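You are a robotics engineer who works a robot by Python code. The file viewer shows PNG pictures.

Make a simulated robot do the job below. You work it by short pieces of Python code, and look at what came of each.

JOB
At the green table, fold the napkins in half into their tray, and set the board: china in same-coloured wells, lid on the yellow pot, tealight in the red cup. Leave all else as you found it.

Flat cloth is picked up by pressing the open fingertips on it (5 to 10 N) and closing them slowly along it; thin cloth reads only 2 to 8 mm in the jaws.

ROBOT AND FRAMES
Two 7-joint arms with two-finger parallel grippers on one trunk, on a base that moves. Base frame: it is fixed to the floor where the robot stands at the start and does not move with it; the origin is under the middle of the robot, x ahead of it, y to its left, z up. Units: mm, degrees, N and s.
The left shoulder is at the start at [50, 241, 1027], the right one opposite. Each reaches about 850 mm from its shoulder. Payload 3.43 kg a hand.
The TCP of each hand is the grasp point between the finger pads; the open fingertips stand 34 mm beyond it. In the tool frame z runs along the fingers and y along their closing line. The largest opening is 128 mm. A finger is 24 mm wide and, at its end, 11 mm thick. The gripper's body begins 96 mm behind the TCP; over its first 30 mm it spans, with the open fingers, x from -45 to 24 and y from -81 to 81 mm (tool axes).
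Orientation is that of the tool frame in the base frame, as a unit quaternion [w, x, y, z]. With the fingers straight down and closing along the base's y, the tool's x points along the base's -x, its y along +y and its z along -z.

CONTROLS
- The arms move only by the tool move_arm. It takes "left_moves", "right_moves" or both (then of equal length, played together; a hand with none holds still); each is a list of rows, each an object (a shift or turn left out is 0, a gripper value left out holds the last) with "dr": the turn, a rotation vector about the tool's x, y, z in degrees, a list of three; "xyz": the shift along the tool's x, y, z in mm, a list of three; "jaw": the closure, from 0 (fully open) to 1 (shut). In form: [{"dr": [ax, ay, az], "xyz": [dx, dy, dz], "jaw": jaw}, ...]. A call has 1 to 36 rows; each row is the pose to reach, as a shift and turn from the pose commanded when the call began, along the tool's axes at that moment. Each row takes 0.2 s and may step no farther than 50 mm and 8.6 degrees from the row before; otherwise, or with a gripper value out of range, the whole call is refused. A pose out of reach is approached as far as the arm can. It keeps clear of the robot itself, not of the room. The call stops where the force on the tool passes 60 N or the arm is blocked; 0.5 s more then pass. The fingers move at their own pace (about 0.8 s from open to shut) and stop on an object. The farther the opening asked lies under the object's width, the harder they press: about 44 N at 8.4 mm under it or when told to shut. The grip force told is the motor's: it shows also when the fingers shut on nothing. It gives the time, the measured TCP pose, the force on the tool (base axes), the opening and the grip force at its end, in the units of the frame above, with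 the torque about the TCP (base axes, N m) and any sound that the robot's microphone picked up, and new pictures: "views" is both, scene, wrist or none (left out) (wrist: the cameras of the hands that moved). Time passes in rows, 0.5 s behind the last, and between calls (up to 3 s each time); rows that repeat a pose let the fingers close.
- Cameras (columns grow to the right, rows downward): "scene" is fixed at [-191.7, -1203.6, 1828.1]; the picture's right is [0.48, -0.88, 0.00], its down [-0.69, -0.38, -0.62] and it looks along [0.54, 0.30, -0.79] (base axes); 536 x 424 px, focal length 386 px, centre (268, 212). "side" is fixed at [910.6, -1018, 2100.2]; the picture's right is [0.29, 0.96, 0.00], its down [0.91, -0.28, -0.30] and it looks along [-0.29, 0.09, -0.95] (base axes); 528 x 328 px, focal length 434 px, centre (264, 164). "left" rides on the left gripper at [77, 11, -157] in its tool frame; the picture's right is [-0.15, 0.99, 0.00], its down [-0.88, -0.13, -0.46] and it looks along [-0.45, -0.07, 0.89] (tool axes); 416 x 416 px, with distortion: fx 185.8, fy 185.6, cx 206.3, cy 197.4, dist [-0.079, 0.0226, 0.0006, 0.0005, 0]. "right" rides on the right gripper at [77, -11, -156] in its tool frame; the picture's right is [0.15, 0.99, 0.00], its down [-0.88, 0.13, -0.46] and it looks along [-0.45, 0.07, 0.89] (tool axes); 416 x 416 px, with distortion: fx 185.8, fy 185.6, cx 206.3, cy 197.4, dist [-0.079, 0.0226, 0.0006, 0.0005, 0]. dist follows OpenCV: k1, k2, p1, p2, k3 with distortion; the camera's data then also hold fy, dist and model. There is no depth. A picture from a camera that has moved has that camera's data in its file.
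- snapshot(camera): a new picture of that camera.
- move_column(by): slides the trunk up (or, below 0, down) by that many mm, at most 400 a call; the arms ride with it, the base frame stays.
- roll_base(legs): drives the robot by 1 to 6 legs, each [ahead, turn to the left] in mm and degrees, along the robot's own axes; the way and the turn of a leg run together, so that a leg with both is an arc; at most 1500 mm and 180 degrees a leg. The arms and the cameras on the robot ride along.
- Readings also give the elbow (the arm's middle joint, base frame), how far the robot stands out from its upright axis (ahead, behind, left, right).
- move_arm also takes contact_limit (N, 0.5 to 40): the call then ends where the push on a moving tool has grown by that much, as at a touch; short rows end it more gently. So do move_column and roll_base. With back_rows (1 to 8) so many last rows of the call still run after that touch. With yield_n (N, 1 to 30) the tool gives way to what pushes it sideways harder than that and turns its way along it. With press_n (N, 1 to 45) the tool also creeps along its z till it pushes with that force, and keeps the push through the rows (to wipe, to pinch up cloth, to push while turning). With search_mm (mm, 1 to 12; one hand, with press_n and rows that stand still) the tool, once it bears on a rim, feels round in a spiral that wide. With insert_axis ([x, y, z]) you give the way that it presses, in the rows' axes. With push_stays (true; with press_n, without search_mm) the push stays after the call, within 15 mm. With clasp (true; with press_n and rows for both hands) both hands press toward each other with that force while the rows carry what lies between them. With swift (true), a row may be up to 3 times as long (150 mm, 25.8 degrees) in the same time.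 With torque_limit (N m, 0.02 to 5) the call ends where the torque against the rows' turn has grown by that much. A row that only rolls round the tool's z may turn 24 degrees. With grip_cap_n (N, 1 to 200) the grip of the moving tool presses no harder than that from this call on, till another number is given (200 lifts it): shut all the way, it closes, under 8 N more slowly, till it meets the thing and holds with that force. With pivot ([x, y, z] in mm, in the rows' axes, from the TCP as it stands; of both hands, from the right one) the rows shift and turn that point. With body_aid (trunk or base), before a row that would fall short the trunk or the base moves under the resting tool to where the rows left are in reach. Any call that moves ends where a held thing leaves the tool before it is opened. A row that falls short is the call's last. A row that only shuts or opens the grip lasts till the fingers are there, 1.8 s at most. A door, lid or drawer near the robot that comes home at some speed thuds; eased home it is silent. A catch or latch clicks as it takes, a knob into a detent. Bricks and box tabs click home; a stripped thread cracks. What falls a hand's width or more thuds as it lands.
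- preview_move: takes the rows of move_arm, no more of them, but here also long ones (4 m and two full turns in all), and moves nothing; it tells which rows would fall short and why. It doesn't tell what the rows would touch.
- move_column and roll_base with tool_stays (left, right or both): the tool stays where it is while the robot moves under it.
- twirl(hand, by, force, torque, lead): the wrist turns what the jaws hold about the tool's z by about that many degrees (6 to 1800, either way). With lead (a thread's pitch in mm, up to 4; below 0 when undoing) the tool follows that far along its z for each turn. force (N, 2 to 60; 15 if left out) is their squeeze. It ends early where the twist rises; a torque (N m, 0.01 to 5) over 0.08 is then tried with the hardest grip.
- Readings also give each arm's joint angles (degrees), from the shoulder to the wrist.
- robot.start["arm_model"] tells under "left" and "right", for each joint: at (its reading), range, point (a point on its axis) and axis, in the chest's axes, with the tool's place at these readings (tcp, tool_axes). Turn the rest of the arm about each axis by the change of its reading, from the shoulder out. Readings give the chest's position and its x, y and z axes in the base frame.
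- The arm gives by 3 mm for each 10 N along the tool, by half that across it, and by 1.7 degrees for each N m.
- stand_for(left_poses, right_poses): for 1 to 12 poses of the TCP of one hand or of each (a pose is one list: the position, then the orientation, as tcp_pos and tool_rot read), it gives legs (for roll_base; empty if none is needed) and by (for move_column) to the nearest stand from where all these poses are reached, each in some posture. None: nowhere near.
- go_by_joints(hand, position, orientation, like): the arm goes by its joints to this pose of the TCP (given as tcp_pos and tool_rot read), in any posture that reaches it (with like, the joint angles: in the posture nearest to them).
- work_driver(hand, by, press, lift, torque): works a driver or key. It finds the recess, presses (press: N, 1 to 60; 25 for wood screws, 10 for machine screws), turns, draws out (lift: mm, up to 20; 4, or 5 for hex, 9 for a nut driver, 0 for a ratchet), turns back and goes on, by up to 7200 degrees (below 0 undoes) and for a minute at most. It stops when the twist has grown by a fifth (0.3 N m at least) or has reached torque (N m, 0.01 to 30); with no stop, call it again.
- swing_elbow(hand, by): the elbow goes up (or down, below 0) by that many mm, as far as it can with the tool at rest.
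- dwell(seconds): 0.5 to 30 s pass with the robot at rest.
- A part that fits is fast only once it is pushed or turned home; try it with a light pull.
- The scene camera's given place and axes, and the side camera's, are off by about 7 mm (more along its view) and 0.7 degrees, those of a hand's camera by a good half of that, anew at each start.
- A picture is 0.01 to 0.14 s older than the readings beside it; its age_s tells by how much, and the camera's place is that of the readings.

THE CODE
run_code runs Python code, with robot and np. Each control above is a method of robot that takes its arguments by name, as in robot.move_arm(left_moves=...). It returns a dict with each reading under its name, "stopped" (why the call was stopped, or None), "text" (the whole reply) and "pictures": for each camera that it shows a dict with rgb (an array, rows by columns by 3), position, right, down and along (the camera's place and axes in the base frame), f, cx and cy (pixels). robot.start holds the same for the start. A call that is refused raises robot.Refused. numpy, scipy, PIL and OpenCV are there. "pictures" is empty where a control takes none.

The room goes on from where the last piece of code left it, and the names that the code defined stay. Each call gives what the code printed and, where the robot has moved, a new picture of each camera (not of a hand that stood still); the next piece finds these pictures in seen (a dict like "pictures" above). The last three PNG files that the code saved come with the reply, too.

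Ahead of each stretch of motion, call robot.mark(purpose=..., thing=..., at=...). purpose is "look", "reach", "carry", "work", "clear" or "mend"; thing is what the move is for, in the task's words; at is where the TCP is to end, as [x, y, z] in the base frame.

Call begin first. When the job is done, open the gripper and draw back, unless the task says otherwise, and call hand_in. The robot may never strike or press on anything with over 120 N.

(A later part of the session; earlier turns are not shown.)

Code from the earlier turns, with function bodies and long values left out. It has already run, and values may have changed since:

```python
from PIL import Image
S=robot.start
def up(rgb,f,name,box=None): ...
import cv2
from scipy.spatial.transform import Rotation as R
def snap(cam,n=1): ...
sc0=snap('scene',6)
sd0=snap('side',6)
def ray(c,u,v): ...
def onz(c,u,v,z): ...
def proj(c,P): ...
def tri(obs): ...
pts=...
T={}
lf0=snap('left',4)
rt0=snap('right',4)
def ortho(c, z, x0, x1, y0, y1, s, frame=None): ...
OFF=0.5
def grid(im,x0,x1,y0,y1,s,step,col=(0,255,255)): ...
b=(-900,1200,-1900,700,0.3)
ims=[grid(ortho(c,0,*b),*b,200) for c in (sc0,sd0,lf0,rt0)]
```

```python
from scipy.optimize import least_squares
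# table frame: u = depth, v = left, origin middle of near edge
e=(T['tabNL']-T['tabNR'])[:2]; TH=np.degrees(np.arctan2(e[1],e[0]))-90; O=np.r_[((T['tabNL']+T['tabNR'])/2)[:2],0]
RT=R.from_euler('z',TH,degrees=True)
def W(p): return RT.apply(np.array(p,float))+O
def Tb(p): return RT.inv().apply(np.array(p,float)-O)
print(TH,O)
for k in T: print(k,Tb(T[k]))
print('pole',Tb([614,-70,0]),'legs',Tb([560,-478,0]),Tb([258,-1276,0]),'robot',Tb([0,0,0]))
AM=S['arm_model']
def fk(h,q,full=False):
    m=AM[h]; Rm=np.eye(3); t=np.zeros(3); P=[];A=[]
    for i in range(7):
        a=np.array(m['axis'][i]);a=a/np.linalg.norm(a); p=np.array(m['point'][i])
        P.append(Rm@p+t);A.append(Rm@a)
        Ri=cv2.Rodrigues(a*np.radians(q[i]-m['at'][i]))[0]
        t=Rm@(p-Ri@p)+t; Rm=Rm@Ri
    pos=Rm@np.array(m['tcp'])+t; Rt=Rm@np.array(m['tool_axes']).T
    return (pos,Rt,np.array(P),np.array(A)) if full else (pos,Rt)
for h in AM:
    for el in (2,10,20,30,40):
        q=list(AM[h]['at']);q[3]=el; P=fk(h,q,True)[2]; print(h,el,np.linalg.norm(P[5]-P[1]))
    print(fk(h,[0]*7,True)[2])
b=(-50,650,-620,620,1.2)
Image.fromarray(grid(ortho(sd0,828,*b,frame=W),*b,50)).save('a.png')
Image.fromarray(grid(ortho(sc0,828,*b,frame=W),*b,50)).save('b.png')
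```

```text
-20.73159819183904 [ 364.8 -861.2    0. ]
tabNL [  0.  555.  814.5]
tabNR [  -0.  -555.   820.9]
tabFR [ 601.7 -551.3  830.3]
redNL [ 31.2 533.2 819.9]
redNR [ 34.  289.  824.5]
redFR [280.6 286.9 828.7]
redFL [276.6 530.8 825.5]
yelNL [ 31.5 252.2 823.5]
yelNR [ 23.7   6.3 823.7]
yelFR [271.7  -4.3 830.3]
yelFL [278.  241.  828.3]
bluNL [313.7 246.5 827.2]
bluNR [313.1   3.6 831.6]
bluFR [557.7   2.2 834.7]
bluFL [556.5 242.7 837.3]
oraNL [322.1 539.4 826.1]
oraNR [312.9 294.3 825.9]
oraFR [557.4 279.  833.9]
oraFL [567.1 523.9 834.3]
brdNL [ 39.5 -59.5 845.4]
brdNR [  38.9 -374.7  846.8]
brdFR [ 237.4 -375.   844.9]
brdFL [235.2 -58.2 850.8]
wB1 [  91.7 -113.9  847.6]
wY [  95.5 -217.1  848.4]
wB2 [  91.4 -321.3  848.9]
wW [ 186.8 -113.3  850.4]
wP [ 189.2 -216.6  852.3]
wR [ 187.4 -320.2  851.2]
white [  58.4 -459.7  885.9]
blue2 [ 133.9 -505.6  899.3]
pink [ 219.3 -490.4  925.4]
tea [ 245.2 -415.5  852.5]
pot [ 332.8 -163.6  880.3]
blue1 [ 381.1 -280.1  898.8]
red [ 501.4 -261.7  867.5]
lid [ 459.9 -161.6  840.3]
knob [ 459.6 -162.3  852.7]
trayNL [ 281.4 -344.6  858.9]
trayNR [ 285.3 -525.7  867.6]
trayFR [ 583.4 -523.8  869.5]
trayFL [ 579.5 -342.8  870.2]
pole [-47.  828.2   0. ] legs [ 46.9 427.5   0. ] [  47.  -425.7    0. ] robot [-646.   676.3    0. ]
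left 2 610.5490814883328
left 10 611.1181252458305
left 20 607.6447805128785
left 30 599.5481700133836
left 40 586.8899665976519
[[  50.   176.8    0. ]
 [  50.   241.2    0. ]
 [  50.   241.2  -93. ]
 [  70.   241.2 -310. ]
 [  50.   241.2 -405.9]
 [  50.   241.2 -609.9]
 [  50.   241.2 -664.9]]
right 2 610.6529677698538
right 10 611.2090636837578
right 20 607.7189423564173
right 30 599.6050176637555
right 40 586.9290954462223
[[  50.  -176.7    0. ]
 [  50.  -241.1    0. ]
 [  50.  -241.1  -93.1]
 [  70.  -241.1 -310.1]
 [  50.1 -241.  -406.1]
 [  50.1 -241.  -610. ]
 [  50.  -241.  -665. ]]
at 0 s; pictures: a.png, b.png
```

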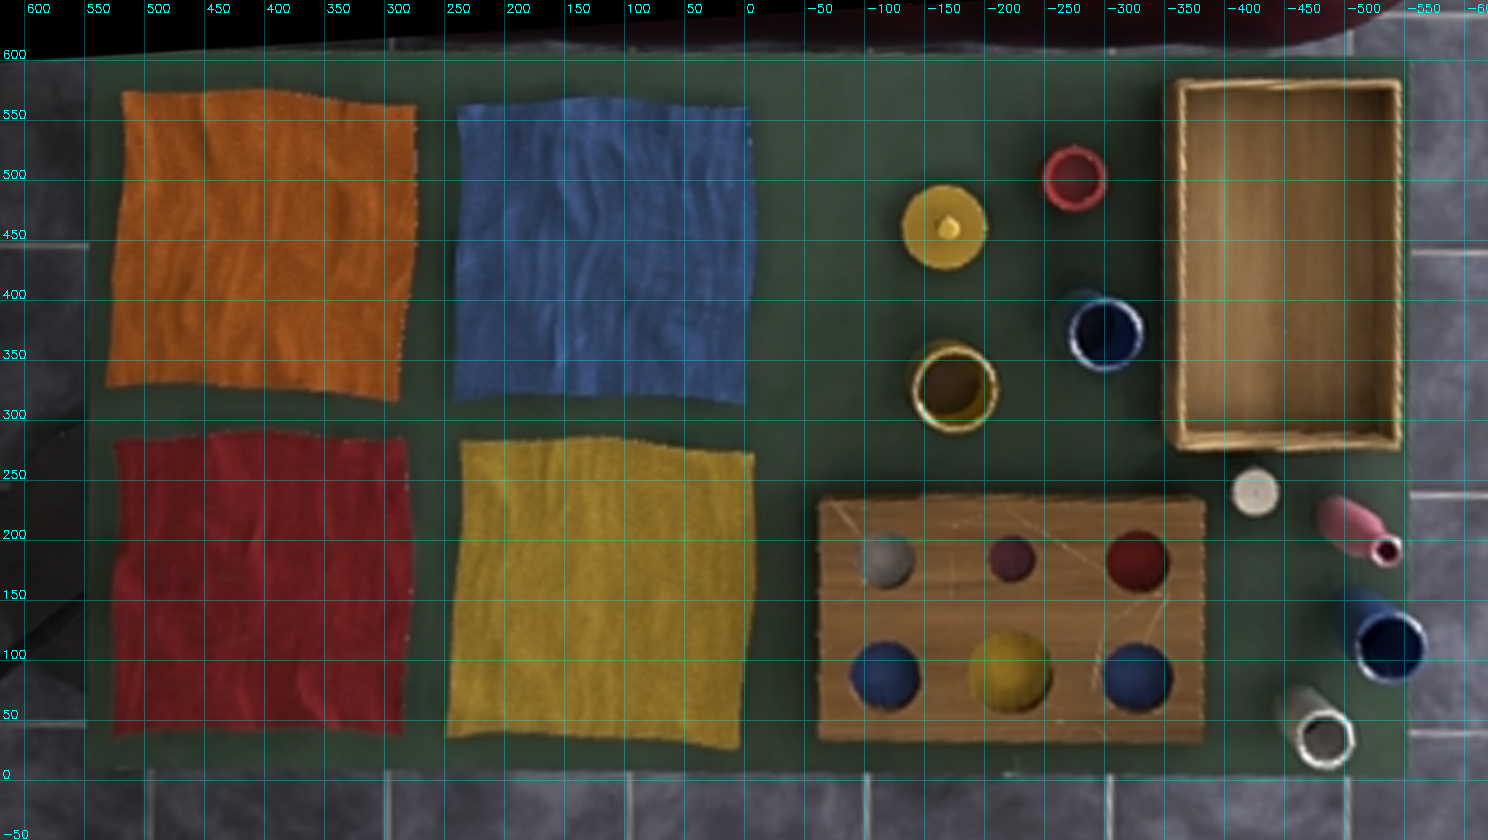

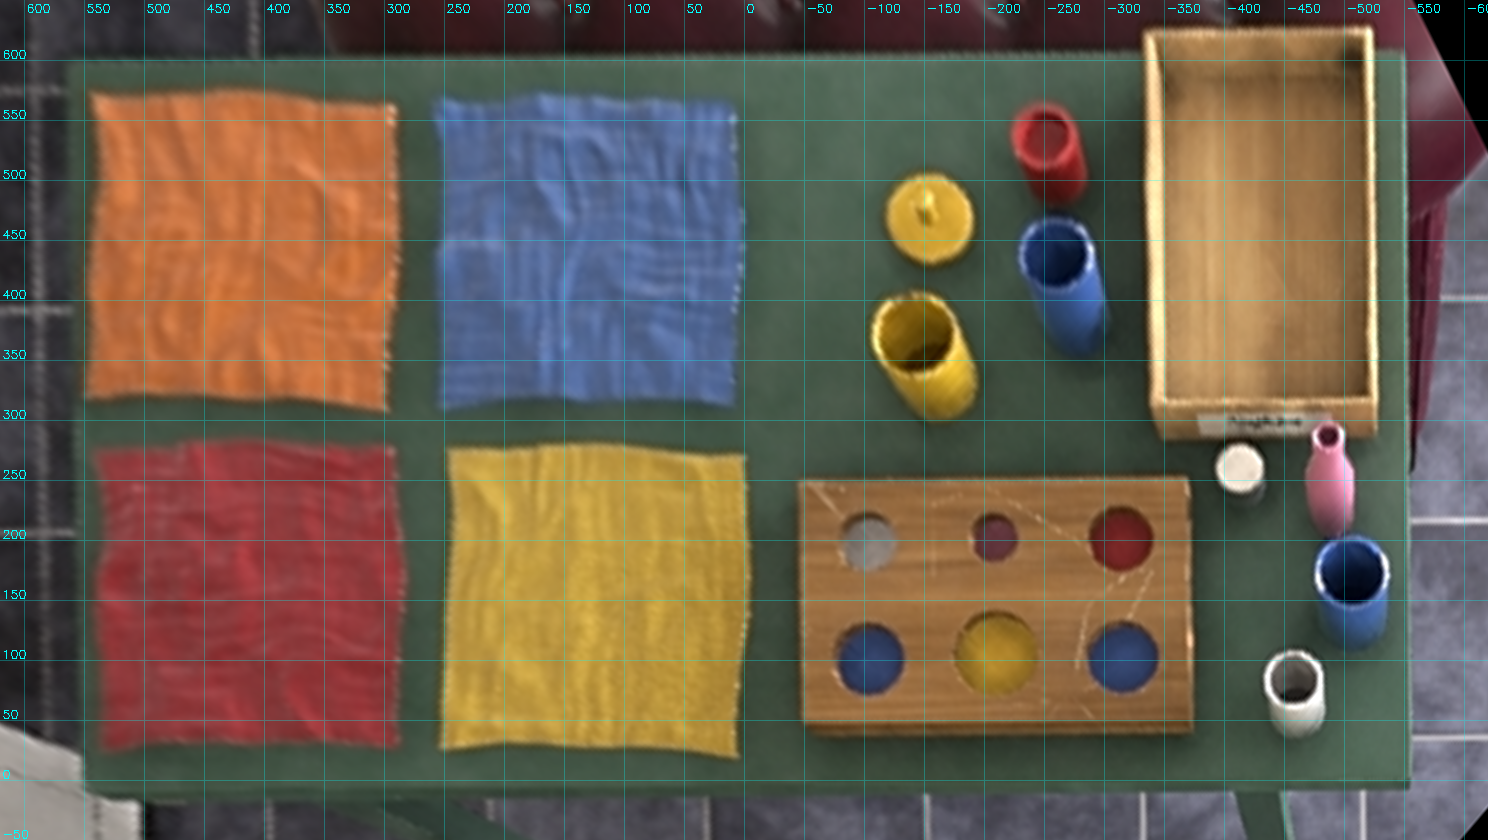

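```python
from scipy.spatial.transform import Slerp
from scipy.interpolate import PchipInterpolator
ST=dict(S); LOG=[]
def upd(r):
    for k,v in r.items():
        if k not in('pictures',): ST[k]=v
    return r
def q2R(q): return R.from_quat([q[1],q[2],q[3],q[0]])
def R2q(r):
    x,y,z,w=r.as_quat(); return [float(w),float(x),float(y),float(z)]
def pose(h): return np.array(ST[h+'_tcp_pos'],float),q2R(ST[h+'_tool_rot'])
def ori(psi,a=0,b=0):
    # psi: heading of tool x (camera side) in base frame; b: lean about that level line; a: lean about closing line
    c,s=np.cos(np.radians(psi)),np.sin(np.radians(psi))
    return R.from_matrix(np.array([[c,s,0],[s,-c,0],[0,0,-1.]]).T)*R.from_euler('x',b,degrees=True)*R.from_euler('y',a,degrees=True)
def jaw(w): return float(np.clip(1-w/128.,0,1))
def torows(start,poses):
    p0,r0=start; out=[]
    for p,r,j in poses:
        d={'xyz':[round(float(x),2) for x in r0.inv().apply(p-p0)],'dr':[round(float(x),3) for x in (r0.inv()*r).as_rotvec(degrees=True)]}
        if j is not None: d['jaw']=round(float(j),4)
        out.append(d)
    return out
def ease(n,lo=0.45):
    w=np.minimum(1,lo+(1-lo)*np.minimum(np.arange(n),np.arange(n)[::-1])/2.); return np.cumsum(w)/w.sum()
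def curves(paths,step=40,astep=7.5,n=None):
    # paths: list (one for each hand) of equal-length lists of (pos,Rot,jaw or None); the first is the start
    m=len(paths[0]); seg=np.zeros(m-1)
    for P in paths:
        for i in range(m-1):
            seg[i]=max(seg[i],np.linalg.norm(P[i+1][0]-P[i][0])/step,np.degrees((P[i][1].inv()*P[i+1][1]).magnitude())/astep,1e-3)
    s=np.r_[0,np.cumsum(seg)]; N=n or max(1,int(np.ceil(s[-1])))
    while True:
        t=np.clip(ease(N)*s[-1],0,s[-1]); outs=[]; ok=True
        for P in paths:
            pp=PchipInterpolator(s,np.array([x[0] for x in P]))(t) if m>2 else P[0][0]+np.outer(t/s[-1],P[1][0]-P[0][0])
            rr=Slerp(s,R.concatenate([x[1] for x in P]))(t)
            jj=[P[min(m-1,max(1,np.searchsorted(s,ti-1e-9)))][2] for ti in t]
            o=[(pp[i],rr[i],jj[i]) for i in range(N)]; prev=P[0]
            for x in o:
                if np.linalg.norm(x[0]-prev[0])>min(49,step*1.2) or np.degrees((prev[1].inv()*x[1]).magnitude())>min(8.4,astep*1.12): ok=False
                prev=x
            outs.append(o)
        if ok: return outs
        N+=1
def plan(left=None,right=None,start=None,**kw):
    hs=[(h,w) for h,w in(('left',left),('right',right)) if w]
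    st={h:(start[h] if start and h in start else pose(h)) for h,w in hs}
    cs=curves([[(*st[h],None)]+[(np.array(x[0],float),x[1],x[2] if len(x)>2 else None) for x in w] for h,w in hs],**kw)
    return {h+'_moves':torows(st[h],c) for (h,w),c in zip(hs,cs)}
def show(r):
    print('t',r.get('t'),'stopped:',r['stopped'])
    for h in('left','right'):
        print(' ',h,'T',Tb(ST[h+'_tcp_pos']),'F',ST[h+'_ft_force'],'w',ST[h+'_gripper_width'],'g',ST[h+'_grasp_force'],'q',ST[h+'_joint angles'],'elb',Tb(ST[h+'_elbow']))
    x,y,hd=ST['robot x, y, heading']; print('  base T',Tb([x,y,0])[:2],round(hd-TH,1),'chest',ST['chest position'],'out',ST['stands out'])
    for l in r['text'].split('\n'):
        if l.split(':')[0] not in ST or 'sound' in l: print('  >',l)
def go(rows,**kw):
    r=upd(robot.move_arm(**rows,**kw)); show(r)
    for k,p in r['pictures'].items():
        if k in('left','right'): LOG.append((k,p,pose(k)))
    return r
def prev(rows):
    r=robot.preview_move(**rows); print(len(list(rows.values())[0]),'rows:',r['text']); return r
rows=plan(left=[([310,110,1050],ori(-90,10),jaw(50))],right=[([310,-110,1050],ori(90,25),jaw(50))])
prev(rows)
```

```text
13 rows: every row is in reach
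at 0 s; pictures: scene, side
```

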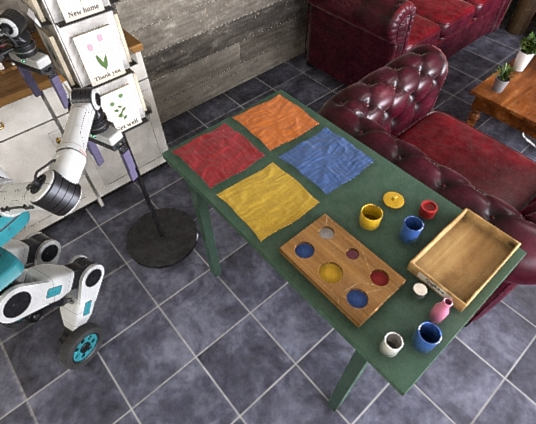

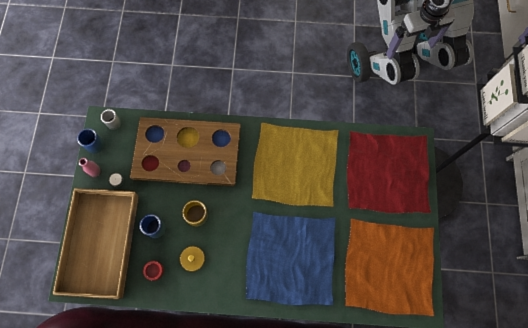

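```python
NC={'red':(156,410),'yel':(151,124),'blu':(437,124),'ora':(441,410),'tray':(432,-435)}
def wr(c,psi,aL,aR,sp=150,b=0,z=828):
    # psi: table-frame heading from the right hand to the left hand
    d=np.array([np.cos(np.radians(psi)),np.sin(np.radians(psi)),0]); c=np.r_[c,z]
    rl=ori(psi+180,aL,-b); rr=ori(psi,aR,b)
    return c+d*sp/2-270*rl.apply([0,0,1]), c-d*sp/2-270*rr.apply([0,0,1])
def sh(u,v,th,zc):
    r=R.from_euler('z',th,degrees=True); return np.array([u,v,zc])+r.apply([50,241,0]),np.array([u,v,zc])+r.apply([50,-241,0])
def best(c,psi,aL,aR,u,v,b=0,zc=1075):
    wl,w_=wr(c,psi,aL,aR,b=b); o=[]
    for th in range(-80,81,5):
        sl,sr=sh(u,v,th,zc); o.append((round(max(np.linalg.norm(wl-sl),np.linalg.norm(w_-sr))),th))
    return min(o)
print(ori(0,0,20).apply([0,0,1]))
for u in(-160,-200):
  for aL,aR in((0,25),(-10,30)):
    print('u',u,'aL,aR',aL,aR)
    for v in(-300,-200,-100,0,100,200,300,420):
        print(v,{k:(best(NC[k],0,aL,aR,u,v),best(NC[k],90,aL,aR,u,v)) for k in('ora','blu','red','yel')},'tray',best(NC['tray'],0,aL,aR,u,v),best(NC['tray'],0,aL,aR,u,v,b=25),best(NC['tray'],0,aL,aR,u,v,b=-25))
```

```text
[ 0.   0.3 -0.9]
u -160 aL,aR 0 25
-300 {'ora': ((912, 35), (855, 25)), 'blu': ((709, 15), (666, 15)), 'red': ((794, 60), (703, 35)), 'yel': ((565, 45), (462, 25))} tray (543, -45) (575, -55) (537, -35)
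-200 {'ora': ((842, 30), (787, 20)), 'blu': ((653, 5), (623, 10)), 'red': ((714, 55), (618, 35)), 'yel': ((496, 35), (389, 20))} tray (572, -50) (613, -60) (544, -45)
-100 {'ora': ((773, 20), (723, 20)), 'blu': ((603, -5), (592, 5)), 'red': ((633, 50), (528, 30)), 'yel': ((433, 20), (330, 15))} tray (611, -60) (668, -65) (563, -50)
0 {'ora': ((710, 15), (660, 15)), 'blu': ((570, -15), (570, 5)), 'red': ((565, 45), (451, 25)), 'yel': ((372, 0), (295, 5))} tray (666, -65) (737, -70) (608, -55)
100 {'ora': ((651, 5), (618, 10)), 'blu': ((549, -30), (566, 0)), 'red': ((495, 30), (380, 20)), 'yel': ((317, -20), (293, -5))} tray (730, -65) (805, -70) (660, -60)
200 {'ora': ((606, -5), (589, 5)), 'blu': ((543, -40), (577, -5)), 'red': ((428, 20), (333, 15)), 'yel': ((288, -45), (319, -10))} tray (794, -70) (885, -75) (718, -65)
300 {'ora': ((570, -20), (574, 0)), 'blu': ((561, -50), (604, -10)), 'red': ((366, 0), (294, 5)), 'yel': ((306, -60), (367, -20))} tray (879, -70) (961, -75) (792, -70)
420 {'ora': ((548, -30), (574, -5)), 'blu': ((595, -55), (657, -15)), 'red': ((303, -30), (300, -5)), 'yel': ((371, -70), (450, -25))} tray (970, -75) (1070, -75) (884, -70)
u -160 aL,aR -10 30
-300 {'ora': ((894, 40), (832, 25)), 'blu': ((685, 20), (652, 15)), 'red': ((781, 65), (678, 40)), 'yel': ((553, 50), (443, 25))} tray (515, -40) (543, -50) (501, -30)
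-200 {'ora': ((822, 35), (769, 25)), 'blu': ((627, 10), (611, 10)), 'red': ((699, 60), (585, 35)), 'yel': ((485, 40), (371, 20))} tray (536, -50) (592, -60) (508, -40)
-100 {'ora': ((748, 25), (702, 20)), 'blu': ((576, 0), (583, 5)), 'red': ((619, 55), (507, 30)), 'yel': ((417, 30), (326, 15))} tray (585, -55) (647, -65) (537, -50)
0 {'ora': ((685, 20), (646, 15)), 'blu': ((545, -10), (569, 0)), 'red': ((542, 50), (432, 25)), 'yel': ((354, 10), (298, 5))} tray (642, -60) (714, -65) (576, -55)
100 {'ora': ((625, 10), (607, 10)), 'blu': ((516, -25), (571, -5)), 'red': ((471, 40), (364, 20)), 'yel': ((301, -20), (303, -5))} tray (704, -65) (780, -70) (632, -60)
200 {'ora': ((580, 0), (580, 5)), 'blu': ((509, -35), (591, -10)), 'red': ((410, 25), (321, 10)), 'yel': ((270, -45), (335, -15))} tray (778, -70) (867, -75) (699, -65)
300 {'ora': ((539, -15), (569, 0)), 'blu': ((523, -45), (627, -15)), 'red': ((348, 5), (301, 0)), 'yel': ((285, -60), (396, -25))} tray (858, -70) (941, -75) (779, -65)
420 {'ora': ((519, -30), (573, -5)), 'blu': ((568, -55), (685, -20)), 'red': ((287, -25), (310, -10)), 'yel': ((352, -70), (475, -30))} tray (957, -75) (1050, -75) (864, -70)
u -200 aL,aR 0 25
-300 {'ora': ((939, 30), (886, 25)), 'blu': ((744, 10), (699, 15)), 'red': ((809, 55), (720, 35)), 'yel': ((581, 40), (484, 25))} tray (582, -45) (612, -50) (575, -35)
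-200 {'ora': ((863, 25), (812, 20)), 'blu': ((688, 5), (656, 10)), 'red': ((728, 50), (634, 30)), 'yel': ((512, 30), (417, 20))} tray (604, -50) (651, -60) (582, -40)
-100 {'ora': ((798, 20), (757, 15)), 'blu': ((642, -5), (628, 5)), 'red': ((646, 45), (558, 30)), 'yel': ((447, 15), (370, 10))} tray (647, -55) (704, -65) (597, -50)
0 {'ora': ((734, 10), (698, 15)), 'blu': ((607, -20), (610, 5)), 'red': ((579, 35), (481, 25)), 'yel': ((392, -5), (328, 5))} tray (698, -60) (765, -65) (637, -55)
100 {'ora': ((682, 0), (652, 10)), 'blu': ((585, -30), (604, 0)), 'red': ((508, 25), (417, 20)), 'yel': ((342, -25), (332, -5))} tray (754, -65) (828, -70) (687, -60)
200 {'ora': ((637, -10), (625, 5)), 'blu': ((582, -40), (614, -5)), 'red': ((445, 10), (364, 10)), 'yel': ((324, -45), (348, -10))} tray (825, -70) (911, -70) (747, -65)
300 {'ora': ((602, -20), (613, 0)), 'blu': ((595, -45), (641, -10)), 'red': ((382, -5), (333, 5)), 'yel': ((339, -55), (402, -15))} tray (899, -70) (985, -75) (823, -65)
420 {'ora': ((586, -30), (614, -5)), 'blu': ((628, -55), (694, -15)), 'red': ((331, -30), (333, -5)), 'yel': ((399, -65), (476, -25))} tray (997, -75) (1086, -75) (904, -70)
u -200 aL,aR -10 30
-300 {'ora': ((914, 35), (858, 25)), 'blu': ((717, 15), (683, 15)), 'red': ((792, 60), (692, 35)), 'yel': ((563, 45), (460, 25))} tray (549, -40) (577, -50) (538, -30)
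-200 {'ora': ((838, 30), (796, 20)), 'blu': ((663, 10), (645, 10)), 'red': ((712, 55), (613, 35)), 'yel': ((494, 35), (402, 20))} tray (576, -50) (621, -55) (546, -40)
-100 {'ora': ((775, 25), (738, 20)), 'blu': ((615, -5), (619, 5)), 'red': ((631, 50), (530, 30)), 'yel': ((434, 20), (356, 10))} tray (613, -55) (676, -60) (577, -50)
0 {'ora': ((707, 15), (683, 15)), 'blu': ((576, -15), (607, 0)), 'red': ((558, 45), (458, 25)), 'yel': ((371, 5), (336, 5))} tray (667, -60) (736, -65) (612, -55)
100 {'ora': ((654, 5), (641, 10)), 'blu': ((551, -25), (611, -5)), 'red': ((489, 35), (403, 15)), 'yel': ((321, -20), (336, -5))} tray (731, -65) (809, -70) (665, -60)
200 {'ora': ((607, -5), (617, 5)), 'blu': ((545, -35), (631, -10)), 'red': ((421, 20), (350, 10)), 'yel': ((295, -40), (368, -15))} tray (809, -70) (887, -70) (732, -65)
300 {'ora': ((570, -15), (608, 0)), 'blu': ((563, -45), (663, -10)), 'red': ((364, 0), (337, 0)), 'yel': ((314, -55), (421, -20))} tray (876, -70) (968, -75) (799, -65)
420 {'ora': ((555, -30), (613, -5)), 'blu': ((607, -55), (718, -15)), 'red': ((315, -25), (350, -10)), 'yel': ((380, -65), (508, -30))} tray (983, -75) (1065, -75) (890, -70)
at 0 s; pictures: none, as the robot has not moved
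```

```python
robot.mark(purpose='reach',thing='napkins',at=[310,110,1050])
r=go(rows,views='none')
```

```text
t 3.1 stopped: None
  left T [-395.3  888.7 1050.4] F [0.0, -0.2, -0.6] w 49.7 g 0.1 q [152.2, 38.3, -111.2, 111.8, -35.1, 84.1, -24.4] elb [-630.7 1130.1 1249. ]
  right T [-317.4  683.4 1050. ] F [1.9, -1.9, -1.0] w 49.7 g 0.1 q [-12.7, 137.6, 47.5, 117.2, -21.7, 68.7, -40.6] elb [-382.1  306.8 1257. ]
  base T [-644.8  676. ] 20.4 chest [0.0, -0.1, 1027.3] out [380.0, 280.0, 490.0, 510.0]
at 3 s; pictures: scene, right, left, side
```

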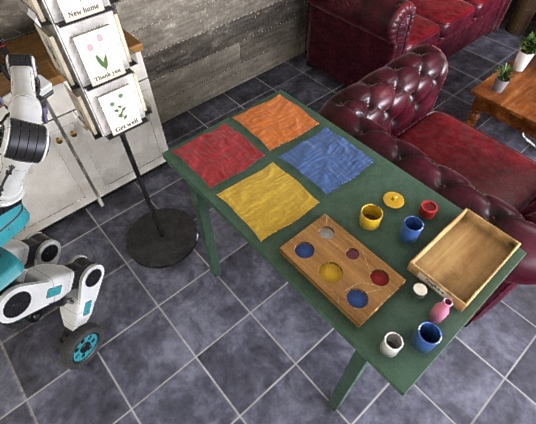

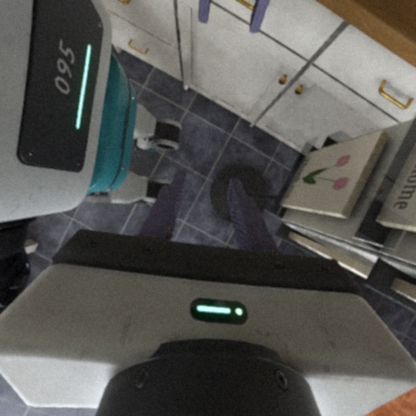

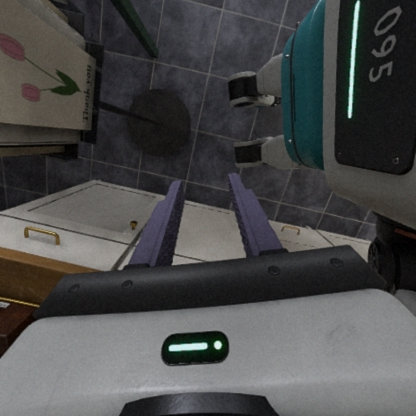

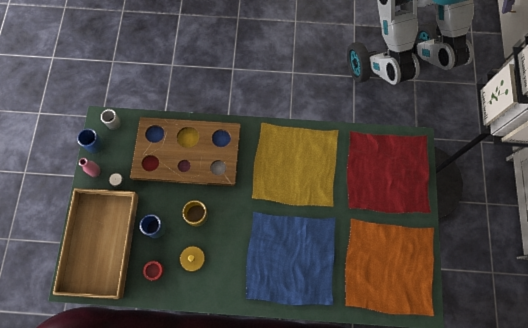

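```python
lf1=snap('left',4); rt1=snap('right',4); sc1=snap('scene',4)
up(lf1['rgb'],3,'a.png');up(rt1['rgb'],3,'b.png'); up(sc1['rgb'],5,'c.png',(0,0,220,300))
def chest(): return np.array(ST['chest position'],float),np.array(ST['chest axes'],float).T
def ik(h,p,Rt,q0,elb=None,w=0.0):
    lo,hi=np.array(AM[h]['range']).T
    def f(q):
        pp,rr,P,A=fk(h,q,True)
        e=np.r_[pp-p,cv2.Rodrigues(rr@Rt.T)[0].ravel()*300]
        return np.r_[e,(P[3]-elb)*w] if elb is not None else np.r_[e,(q-q0)*0.01]
    s=least_squares(f,np.clip(q0,lo+.01,hi-.01),bounds=(lo,hi)); return s.x,np.linalg.norm(s.fun[:6])
c,A=chest(); p,rr=pose('left'); q0=np.array(ST['left_joint angles'])
for tgt in([0,200,400],[100,200,400],[200,200,400],[300,240,100]):
    q,e=ik('left',A.T@(p-c),A.T@rr.as_matrix(),q0,np.array(tgt),0.01); print(q,round(e,2),fk('left',q,True)[2][3]+c)
```

```text
[ 170.    28.7 -133.9  111.7  -20.3   75.7  -40.9] 0.04 [ 112.1  377.2 1299.6]
[ 170.    28.7 -133.9  111.7  -20.3   75.7  -40.9] 0.04 [ 112.1  377.1 1299.6]
[ 170.    28.7 -133.9  111.7  -20.3   75.7  -40.9] 0.04 [ 112.1  377.1 1299.6]
[103.1  31.9 -51.7 111.8 -58.3 115.    4. ] 0.02 [ 311.8  391.3 1100.9]
at 3 s; pictures: a.png, b.png, c.png
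```

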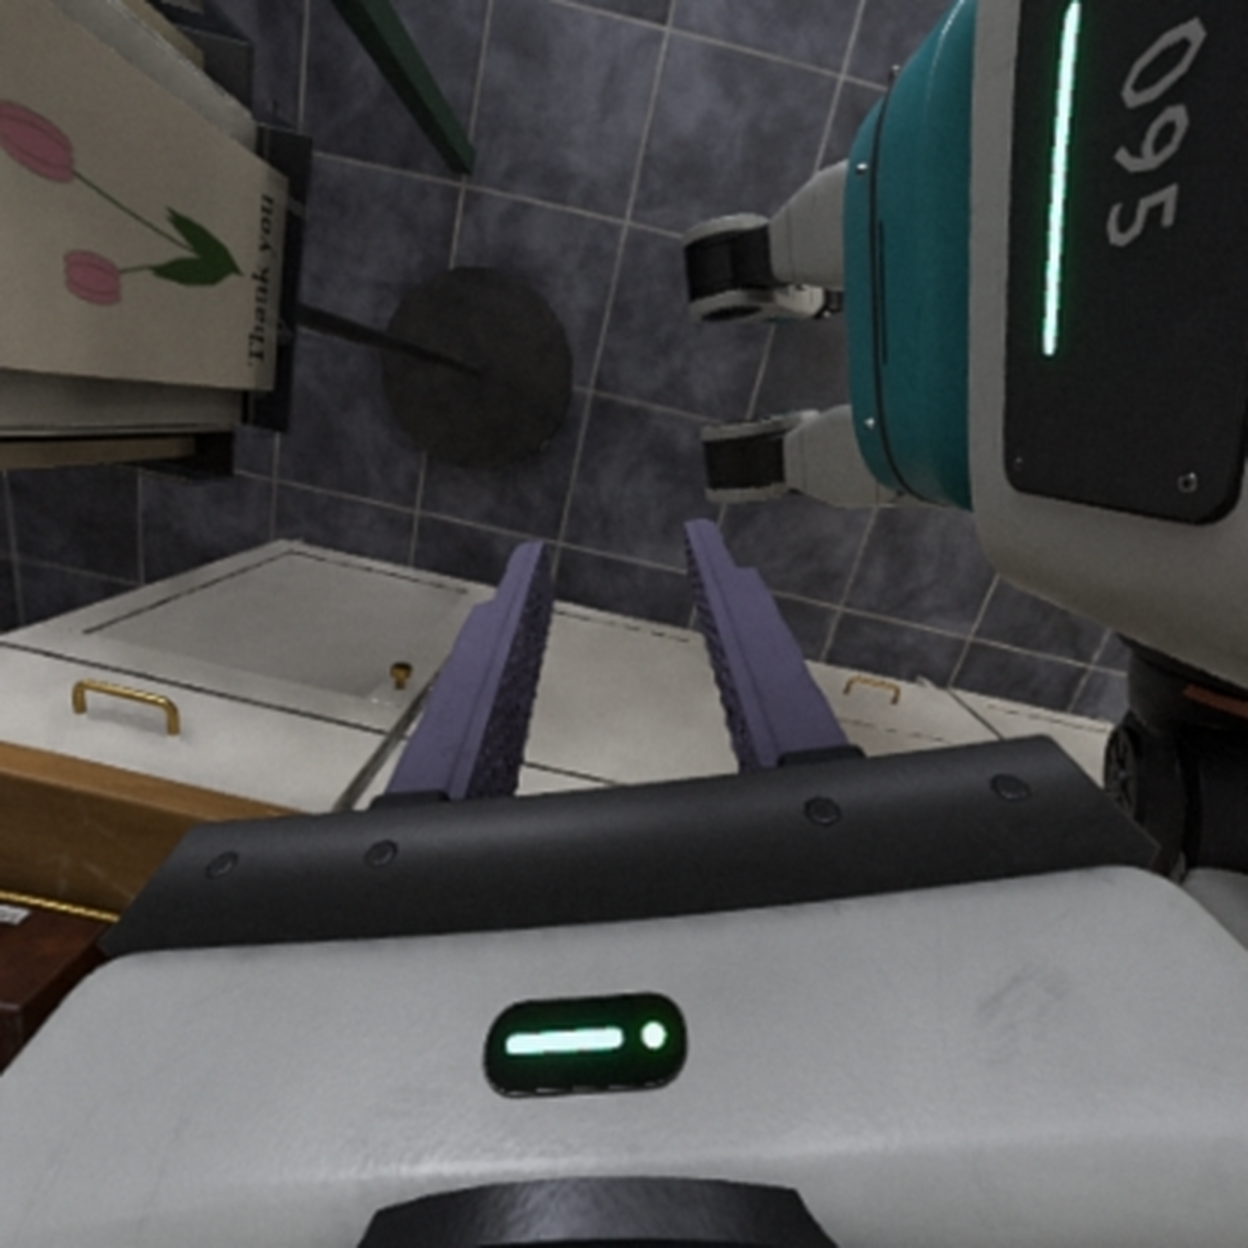

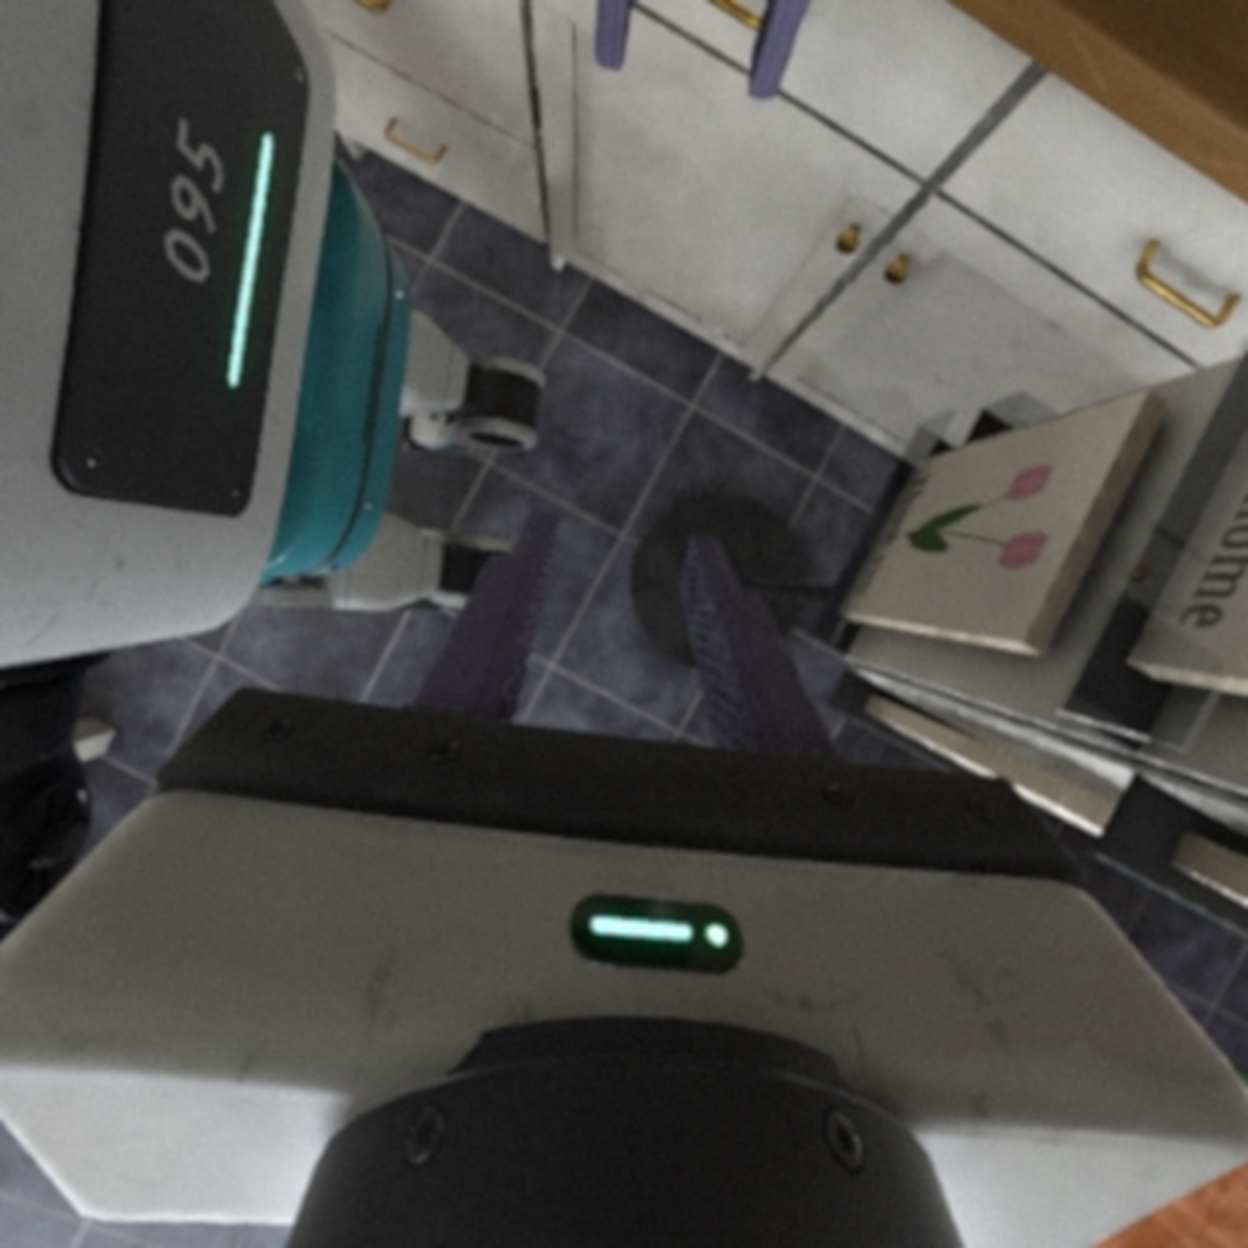

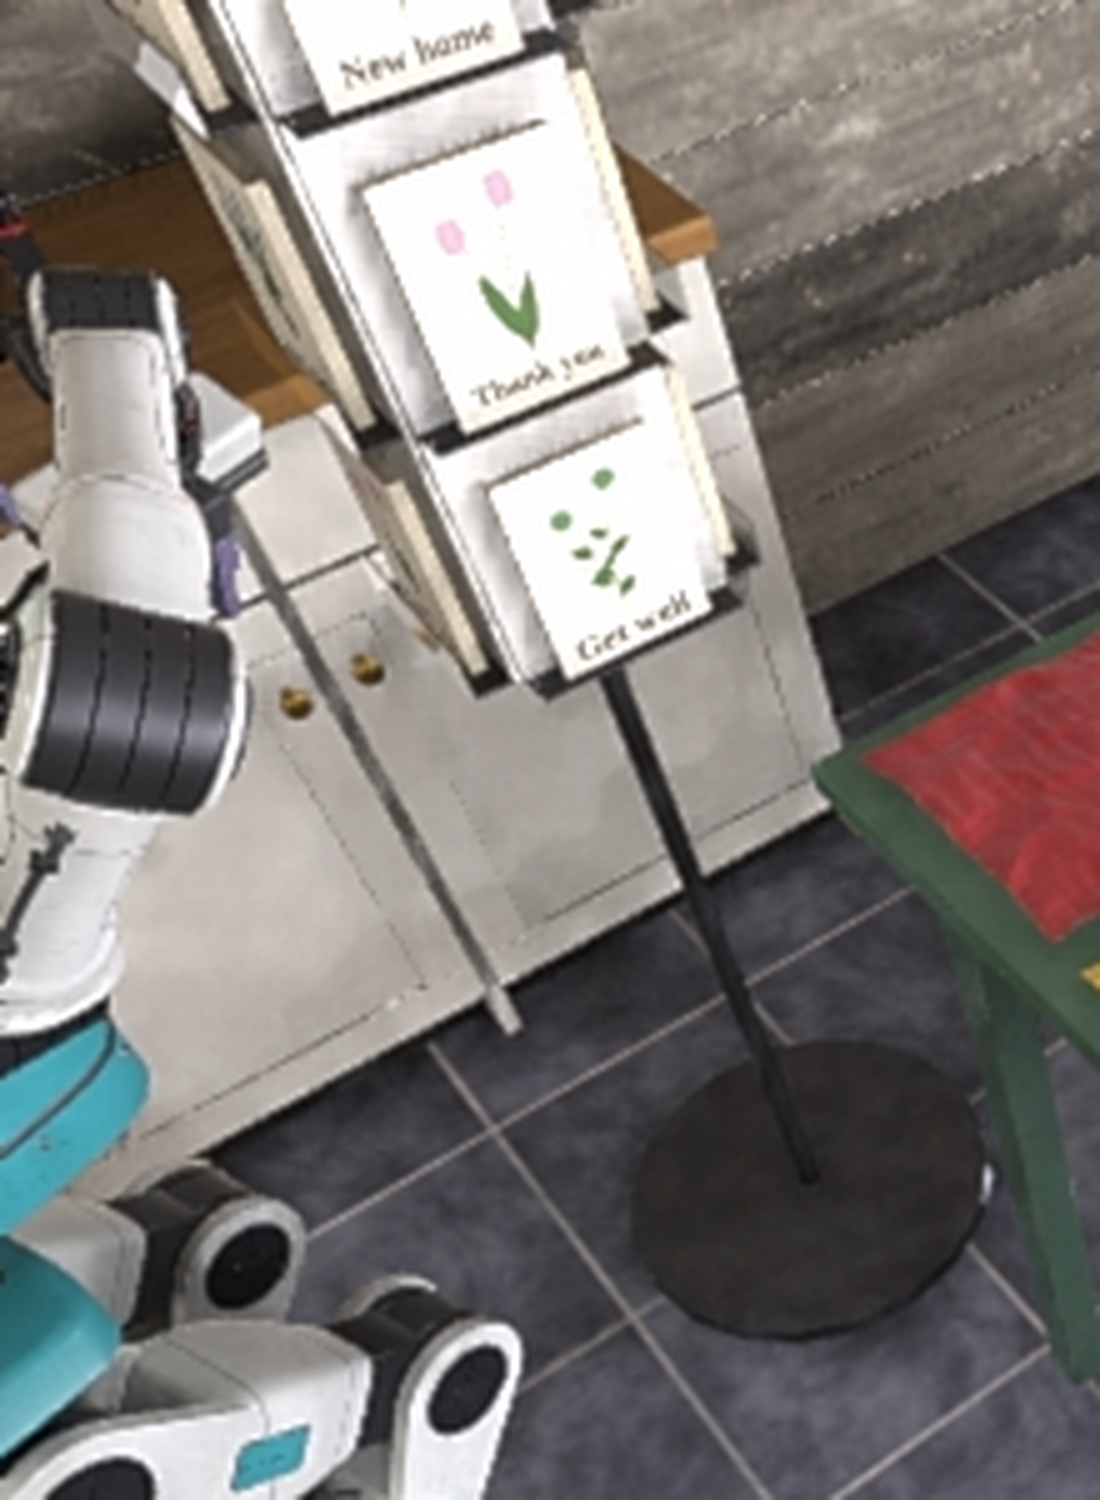

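```python
for k,(a,b) in {'screwL':((870,423),(400,293)),'screwR':((862,167),(368,505)),'ledL':((1048,350),(269,135)),'panelLb':((1019,461),(298,76)),'kneeL':((703,462),(545,405))}.items():
    print(k,tri([(lf1,a[0]/3,a[1]/3),(rt1,b[0]/3,b[1]/3)]))
for k,(a,b) in {'rack shelf R':((310,135),(450,517)),'rack shelf L':((287,432),(708,570))}.items():
    P,e=tri([(lf1,a[0]/3,a[1]/3),(lf0,b[0]/3,b[1]/3)]); print(k,P,Tb(P),e)
print('pole',Tb(onz(lf1,482/3,372/3,15)),Tb(onz(sc1,810/5,1180/5,15)),Tb(onz(lf0,595/3,445/3,15)))
print('leg',Tb(onz(lf1,470/3,168/3,0)),Tb(onz(rt0,552/3,458/3,0)),Tb(onz(lf0,420/3,447/3,0)))
for u,v in((845,300),(848,200),(865,120),(900,60),(960,10),(852,420),(880,480),(940,505)):
    print((u,v),onz(lf1,u/3,v/3,800))
for u,v in((410,300),(395,450),(375,530),(345,565),(280,585),(370,210),(340,165)):
    print((u,v),onz(rt1,u/3,v/3,800))
```

```text
screwL (array([129.6,  83.4, 796.3]), [3.6, 3.6])
screwR (array([131.7, -80.3, 806.7]), [2.9, 2.9])
ledL (array([143.3,  54.2, 995.7]), [4.6, 4.6])
panelLb (array([137.8,  97.9, 973.3]), [4.7, 4.7])
kneeL (array([206.2, 129.5, 374.5]), [3.4, 3.4])
rack shelf R [ 471.7 -143.7  830.6] [-154.   708.9  830.6] [0.8, 0.8]
rack shelf L [536.2  29.6 834.6] [-155.   893.8  834.6] [0.3, 0.3]
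pole [-61.8 803.   15. ] [-45.2 826.7  15. ] [-46.6 799.5  15. ]
leg [ 28.5 431.4   0. ] [ 31.2 423.8   0. ] [ 38.1 429.9   0. ]
(845, 300) [141.5  -1.9 800. ]
(848, 200) [136.  -64.3 800. ]
(865, 120) [ 122.5 -109.9  800. ]
(900, 60) [  99.2 -140.1  800. ]
(960, 10) [  62.3 -160.6  800. ]
(852, 420) [140.4  79.7 800. ]
(880, 480) [120.9 125.8 800. ]
(940, 505) [ 75.2 150.6 800. ]
(410, 300) [143.1  76.7 800. ]
(395, 450) [147.2 -36.8 800. ]
(375, 530) [139.6 -98.  800. ]
(345, 565) [ 120.2 -127.   800. ]
(280, 585) [  72.9 -148.1  800. ]
(370, 210) [103.6 140.9 800. ]
(340, 165) [ 76.4 172.  800. ]
at 3 s; pictures: none, as the robot has not moved
```

```python
def base():
    x,y,h=ST['robot x, y, heading']; p=Tb([x,y,0]); return np.array([p[0],p[1],h-TH])
def sim(b,legs,n=30):
    out=[np.array(b,float)]
    for d,a in legs:
        for i in range(n):
            u,v,h=out[-1]; hm=np.radians(h+a/n/2); out.append(np.array([u+d/n*np.cos(hm),v+d/n*np.sin(hm),h+a/n]))
    return np.array(out)
def boxd(p,b): return np.hypot(max(b[0]-p[0],0,p[0]-b[1]),max(b[2]-p[1],0,p[1]-b[3]))
RACK=(-160,55,698,912); TAB=(-3,600,-555,555); LEGL=(25,75,403,455); LEGR=(25,75,-455,-403)
TORSO=[(146,0),(144,80),(139,100),(121,128),(100,143),(75,158),(0,165)]; TORSO+=[(x,-y) for x,y in TORSO]
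KNEE=[(210,85),(210,140),(210,192),(150,200),(60,265),(0,300)]; KNEE+=[(x,-y) for x,y in KNEE]
def clear(path):
    c,A=chest(); arms=[A.T@(np.array(ST[k])-c) for k in('left_elbow','right_elbow','left_tcp_pos','right_tcp_pos')]
    res={'rack':1e9,'torso':1e9,'knee':1e9}
    for u,v,h in path:
        M=R.from_euler('z',h,degrees=True).as_matrix()[:2,:2]; f=lambda p:np.array([u,v])+M@np.array(p[:2])
        res['rack']=min(res['rack'],*[boxd(f(p),RACK)-r for p,r in zip(arms,(72,72,100,100))])
        res['torso']=min(res['torso'],*[boxd(f(p),TAB) for p in TORSO])
        res['knee']=min(res['knee'],*[min(boxd(f(p),LEGL),boxd(f(p),LEGR)) for p in KNEE])
    return {k:round(x) for k,x in res.items()}
def mk(x): return [[-100,-30],[0,x[0]],[x[1],0],[500,x[2]]]
s=least_squares(lambda x:(sim(base(),mk(x))[-1]-[-340,188,0])*[1,1,10],[-60,200,70]); legs=[[round(float(a),1),round(float(b),1)] for a,b in mk(s.x)]
print(legs,sim(base(),legs)[-1],clear(sim(base(),legs)))
```

```text
[[-100.0, -30.0], [0.0, -67.9], [193.8, 0.0], [500.0, 77.4]] [-340.3  187.6   -0.1] {'rack': 20, 'torso': 191, 'knee': 157}
at 3 s; pictures: none, as the robot has not moved
```

```python
def mk(x): return [[-100,-30],[0,x[0]],[x[1],0],[400,x[2]]]
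s=least_squares(lambda x:(sim(base(),mk(x))[-1]-[-440,222,-16])*[1,1,10],[-60,200,70]); legs=[[round(float(a),1),round(float(b),1)] for a,b in mk(s.x)]
cl=clear(sim(base(),legs)); print(legs,sim(base(),legs)[-1],cl)
assert cl['rack']>45
robot.mark(purpose='reach',thing='napkins at the green table',at=[float(x) for x in W([-110,240,1050])])
r=upd(robot.roll_base(legs=legs)); show(r)
```

```text
[[-100.0, -30.0], [0.0, -67.1], [173.2, 0.0], [400.0, 60.7]] [-439.8  222.2  -16. ] {'rack': 49, 'torso': 276, 'knee': 217}
t 11.8 stopped: None
  left T [-113.5  254.8 1050. ] F [-0.4, 0.0, 0.0] w 49.7 g 0.2 q [152.0, 38.3, -111.1, 111.8, -35.2, 84.2, -24.5] elb [-164.2  587.1 1249. ]
  right T [-169.8   41.7 1050.3] F [0.2, -2.5, -2.5] w 49.7 g 0.1 q [-12.8, 137.6, 47.4, 117.0, -21.5, 69.0, -40.9] elb [-441.1 -226.6 1257. ]
  base T [-441.   227.3] -14.7 chest [32.8, -492.4, 1027.3] out [380.0, 280.0, 490.0, 510.0]
at 12 s; pictures: scene, right, left, side
```

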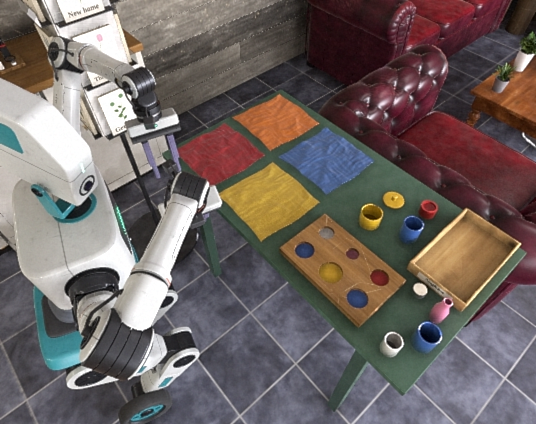

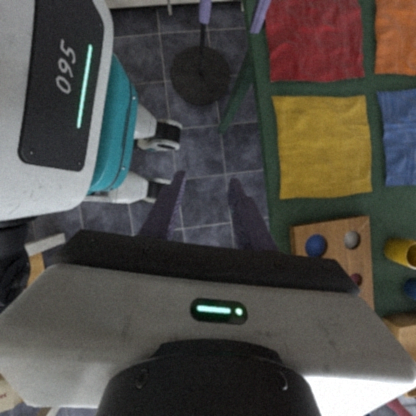

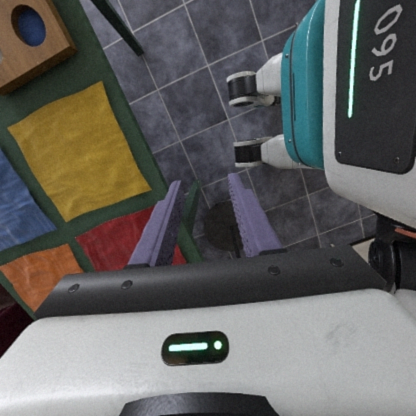

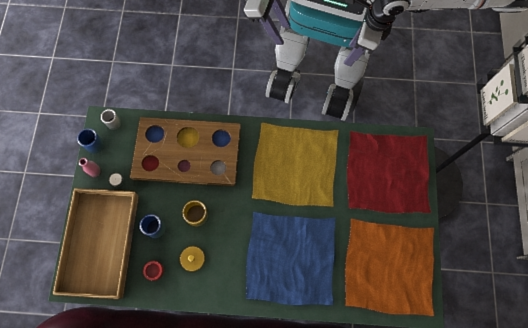

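```python
lf2=snap('left',6); rt2=snap('right',6); sd2=snap('side',4); sc2=snap('scene',4)
for c,h in((lf0,'left'),(rt0,'right')): c['tool']=(np.array(S[h+'_tcp_pos']),q2R(S[h+'_tool_rot'])); c['hand']=h
for c,h in((lf2,'left'),(rt2,'right')): c['tool']=pose(h); c['hand']=h
b=(-50,650,-620,620,1.2)
Image.fromarray(grid(ortho(lf2,828,*b,frame=W),*b,50)).save('a.png')
Image.fromarray(grid(ortho(rt2,828,*b,frame=W),*b,50)).save('b.png')
up(sc2['rgb'],3,'c.png')
```

```text
at 12 s; pictures: a.png, b.png, c.png
```

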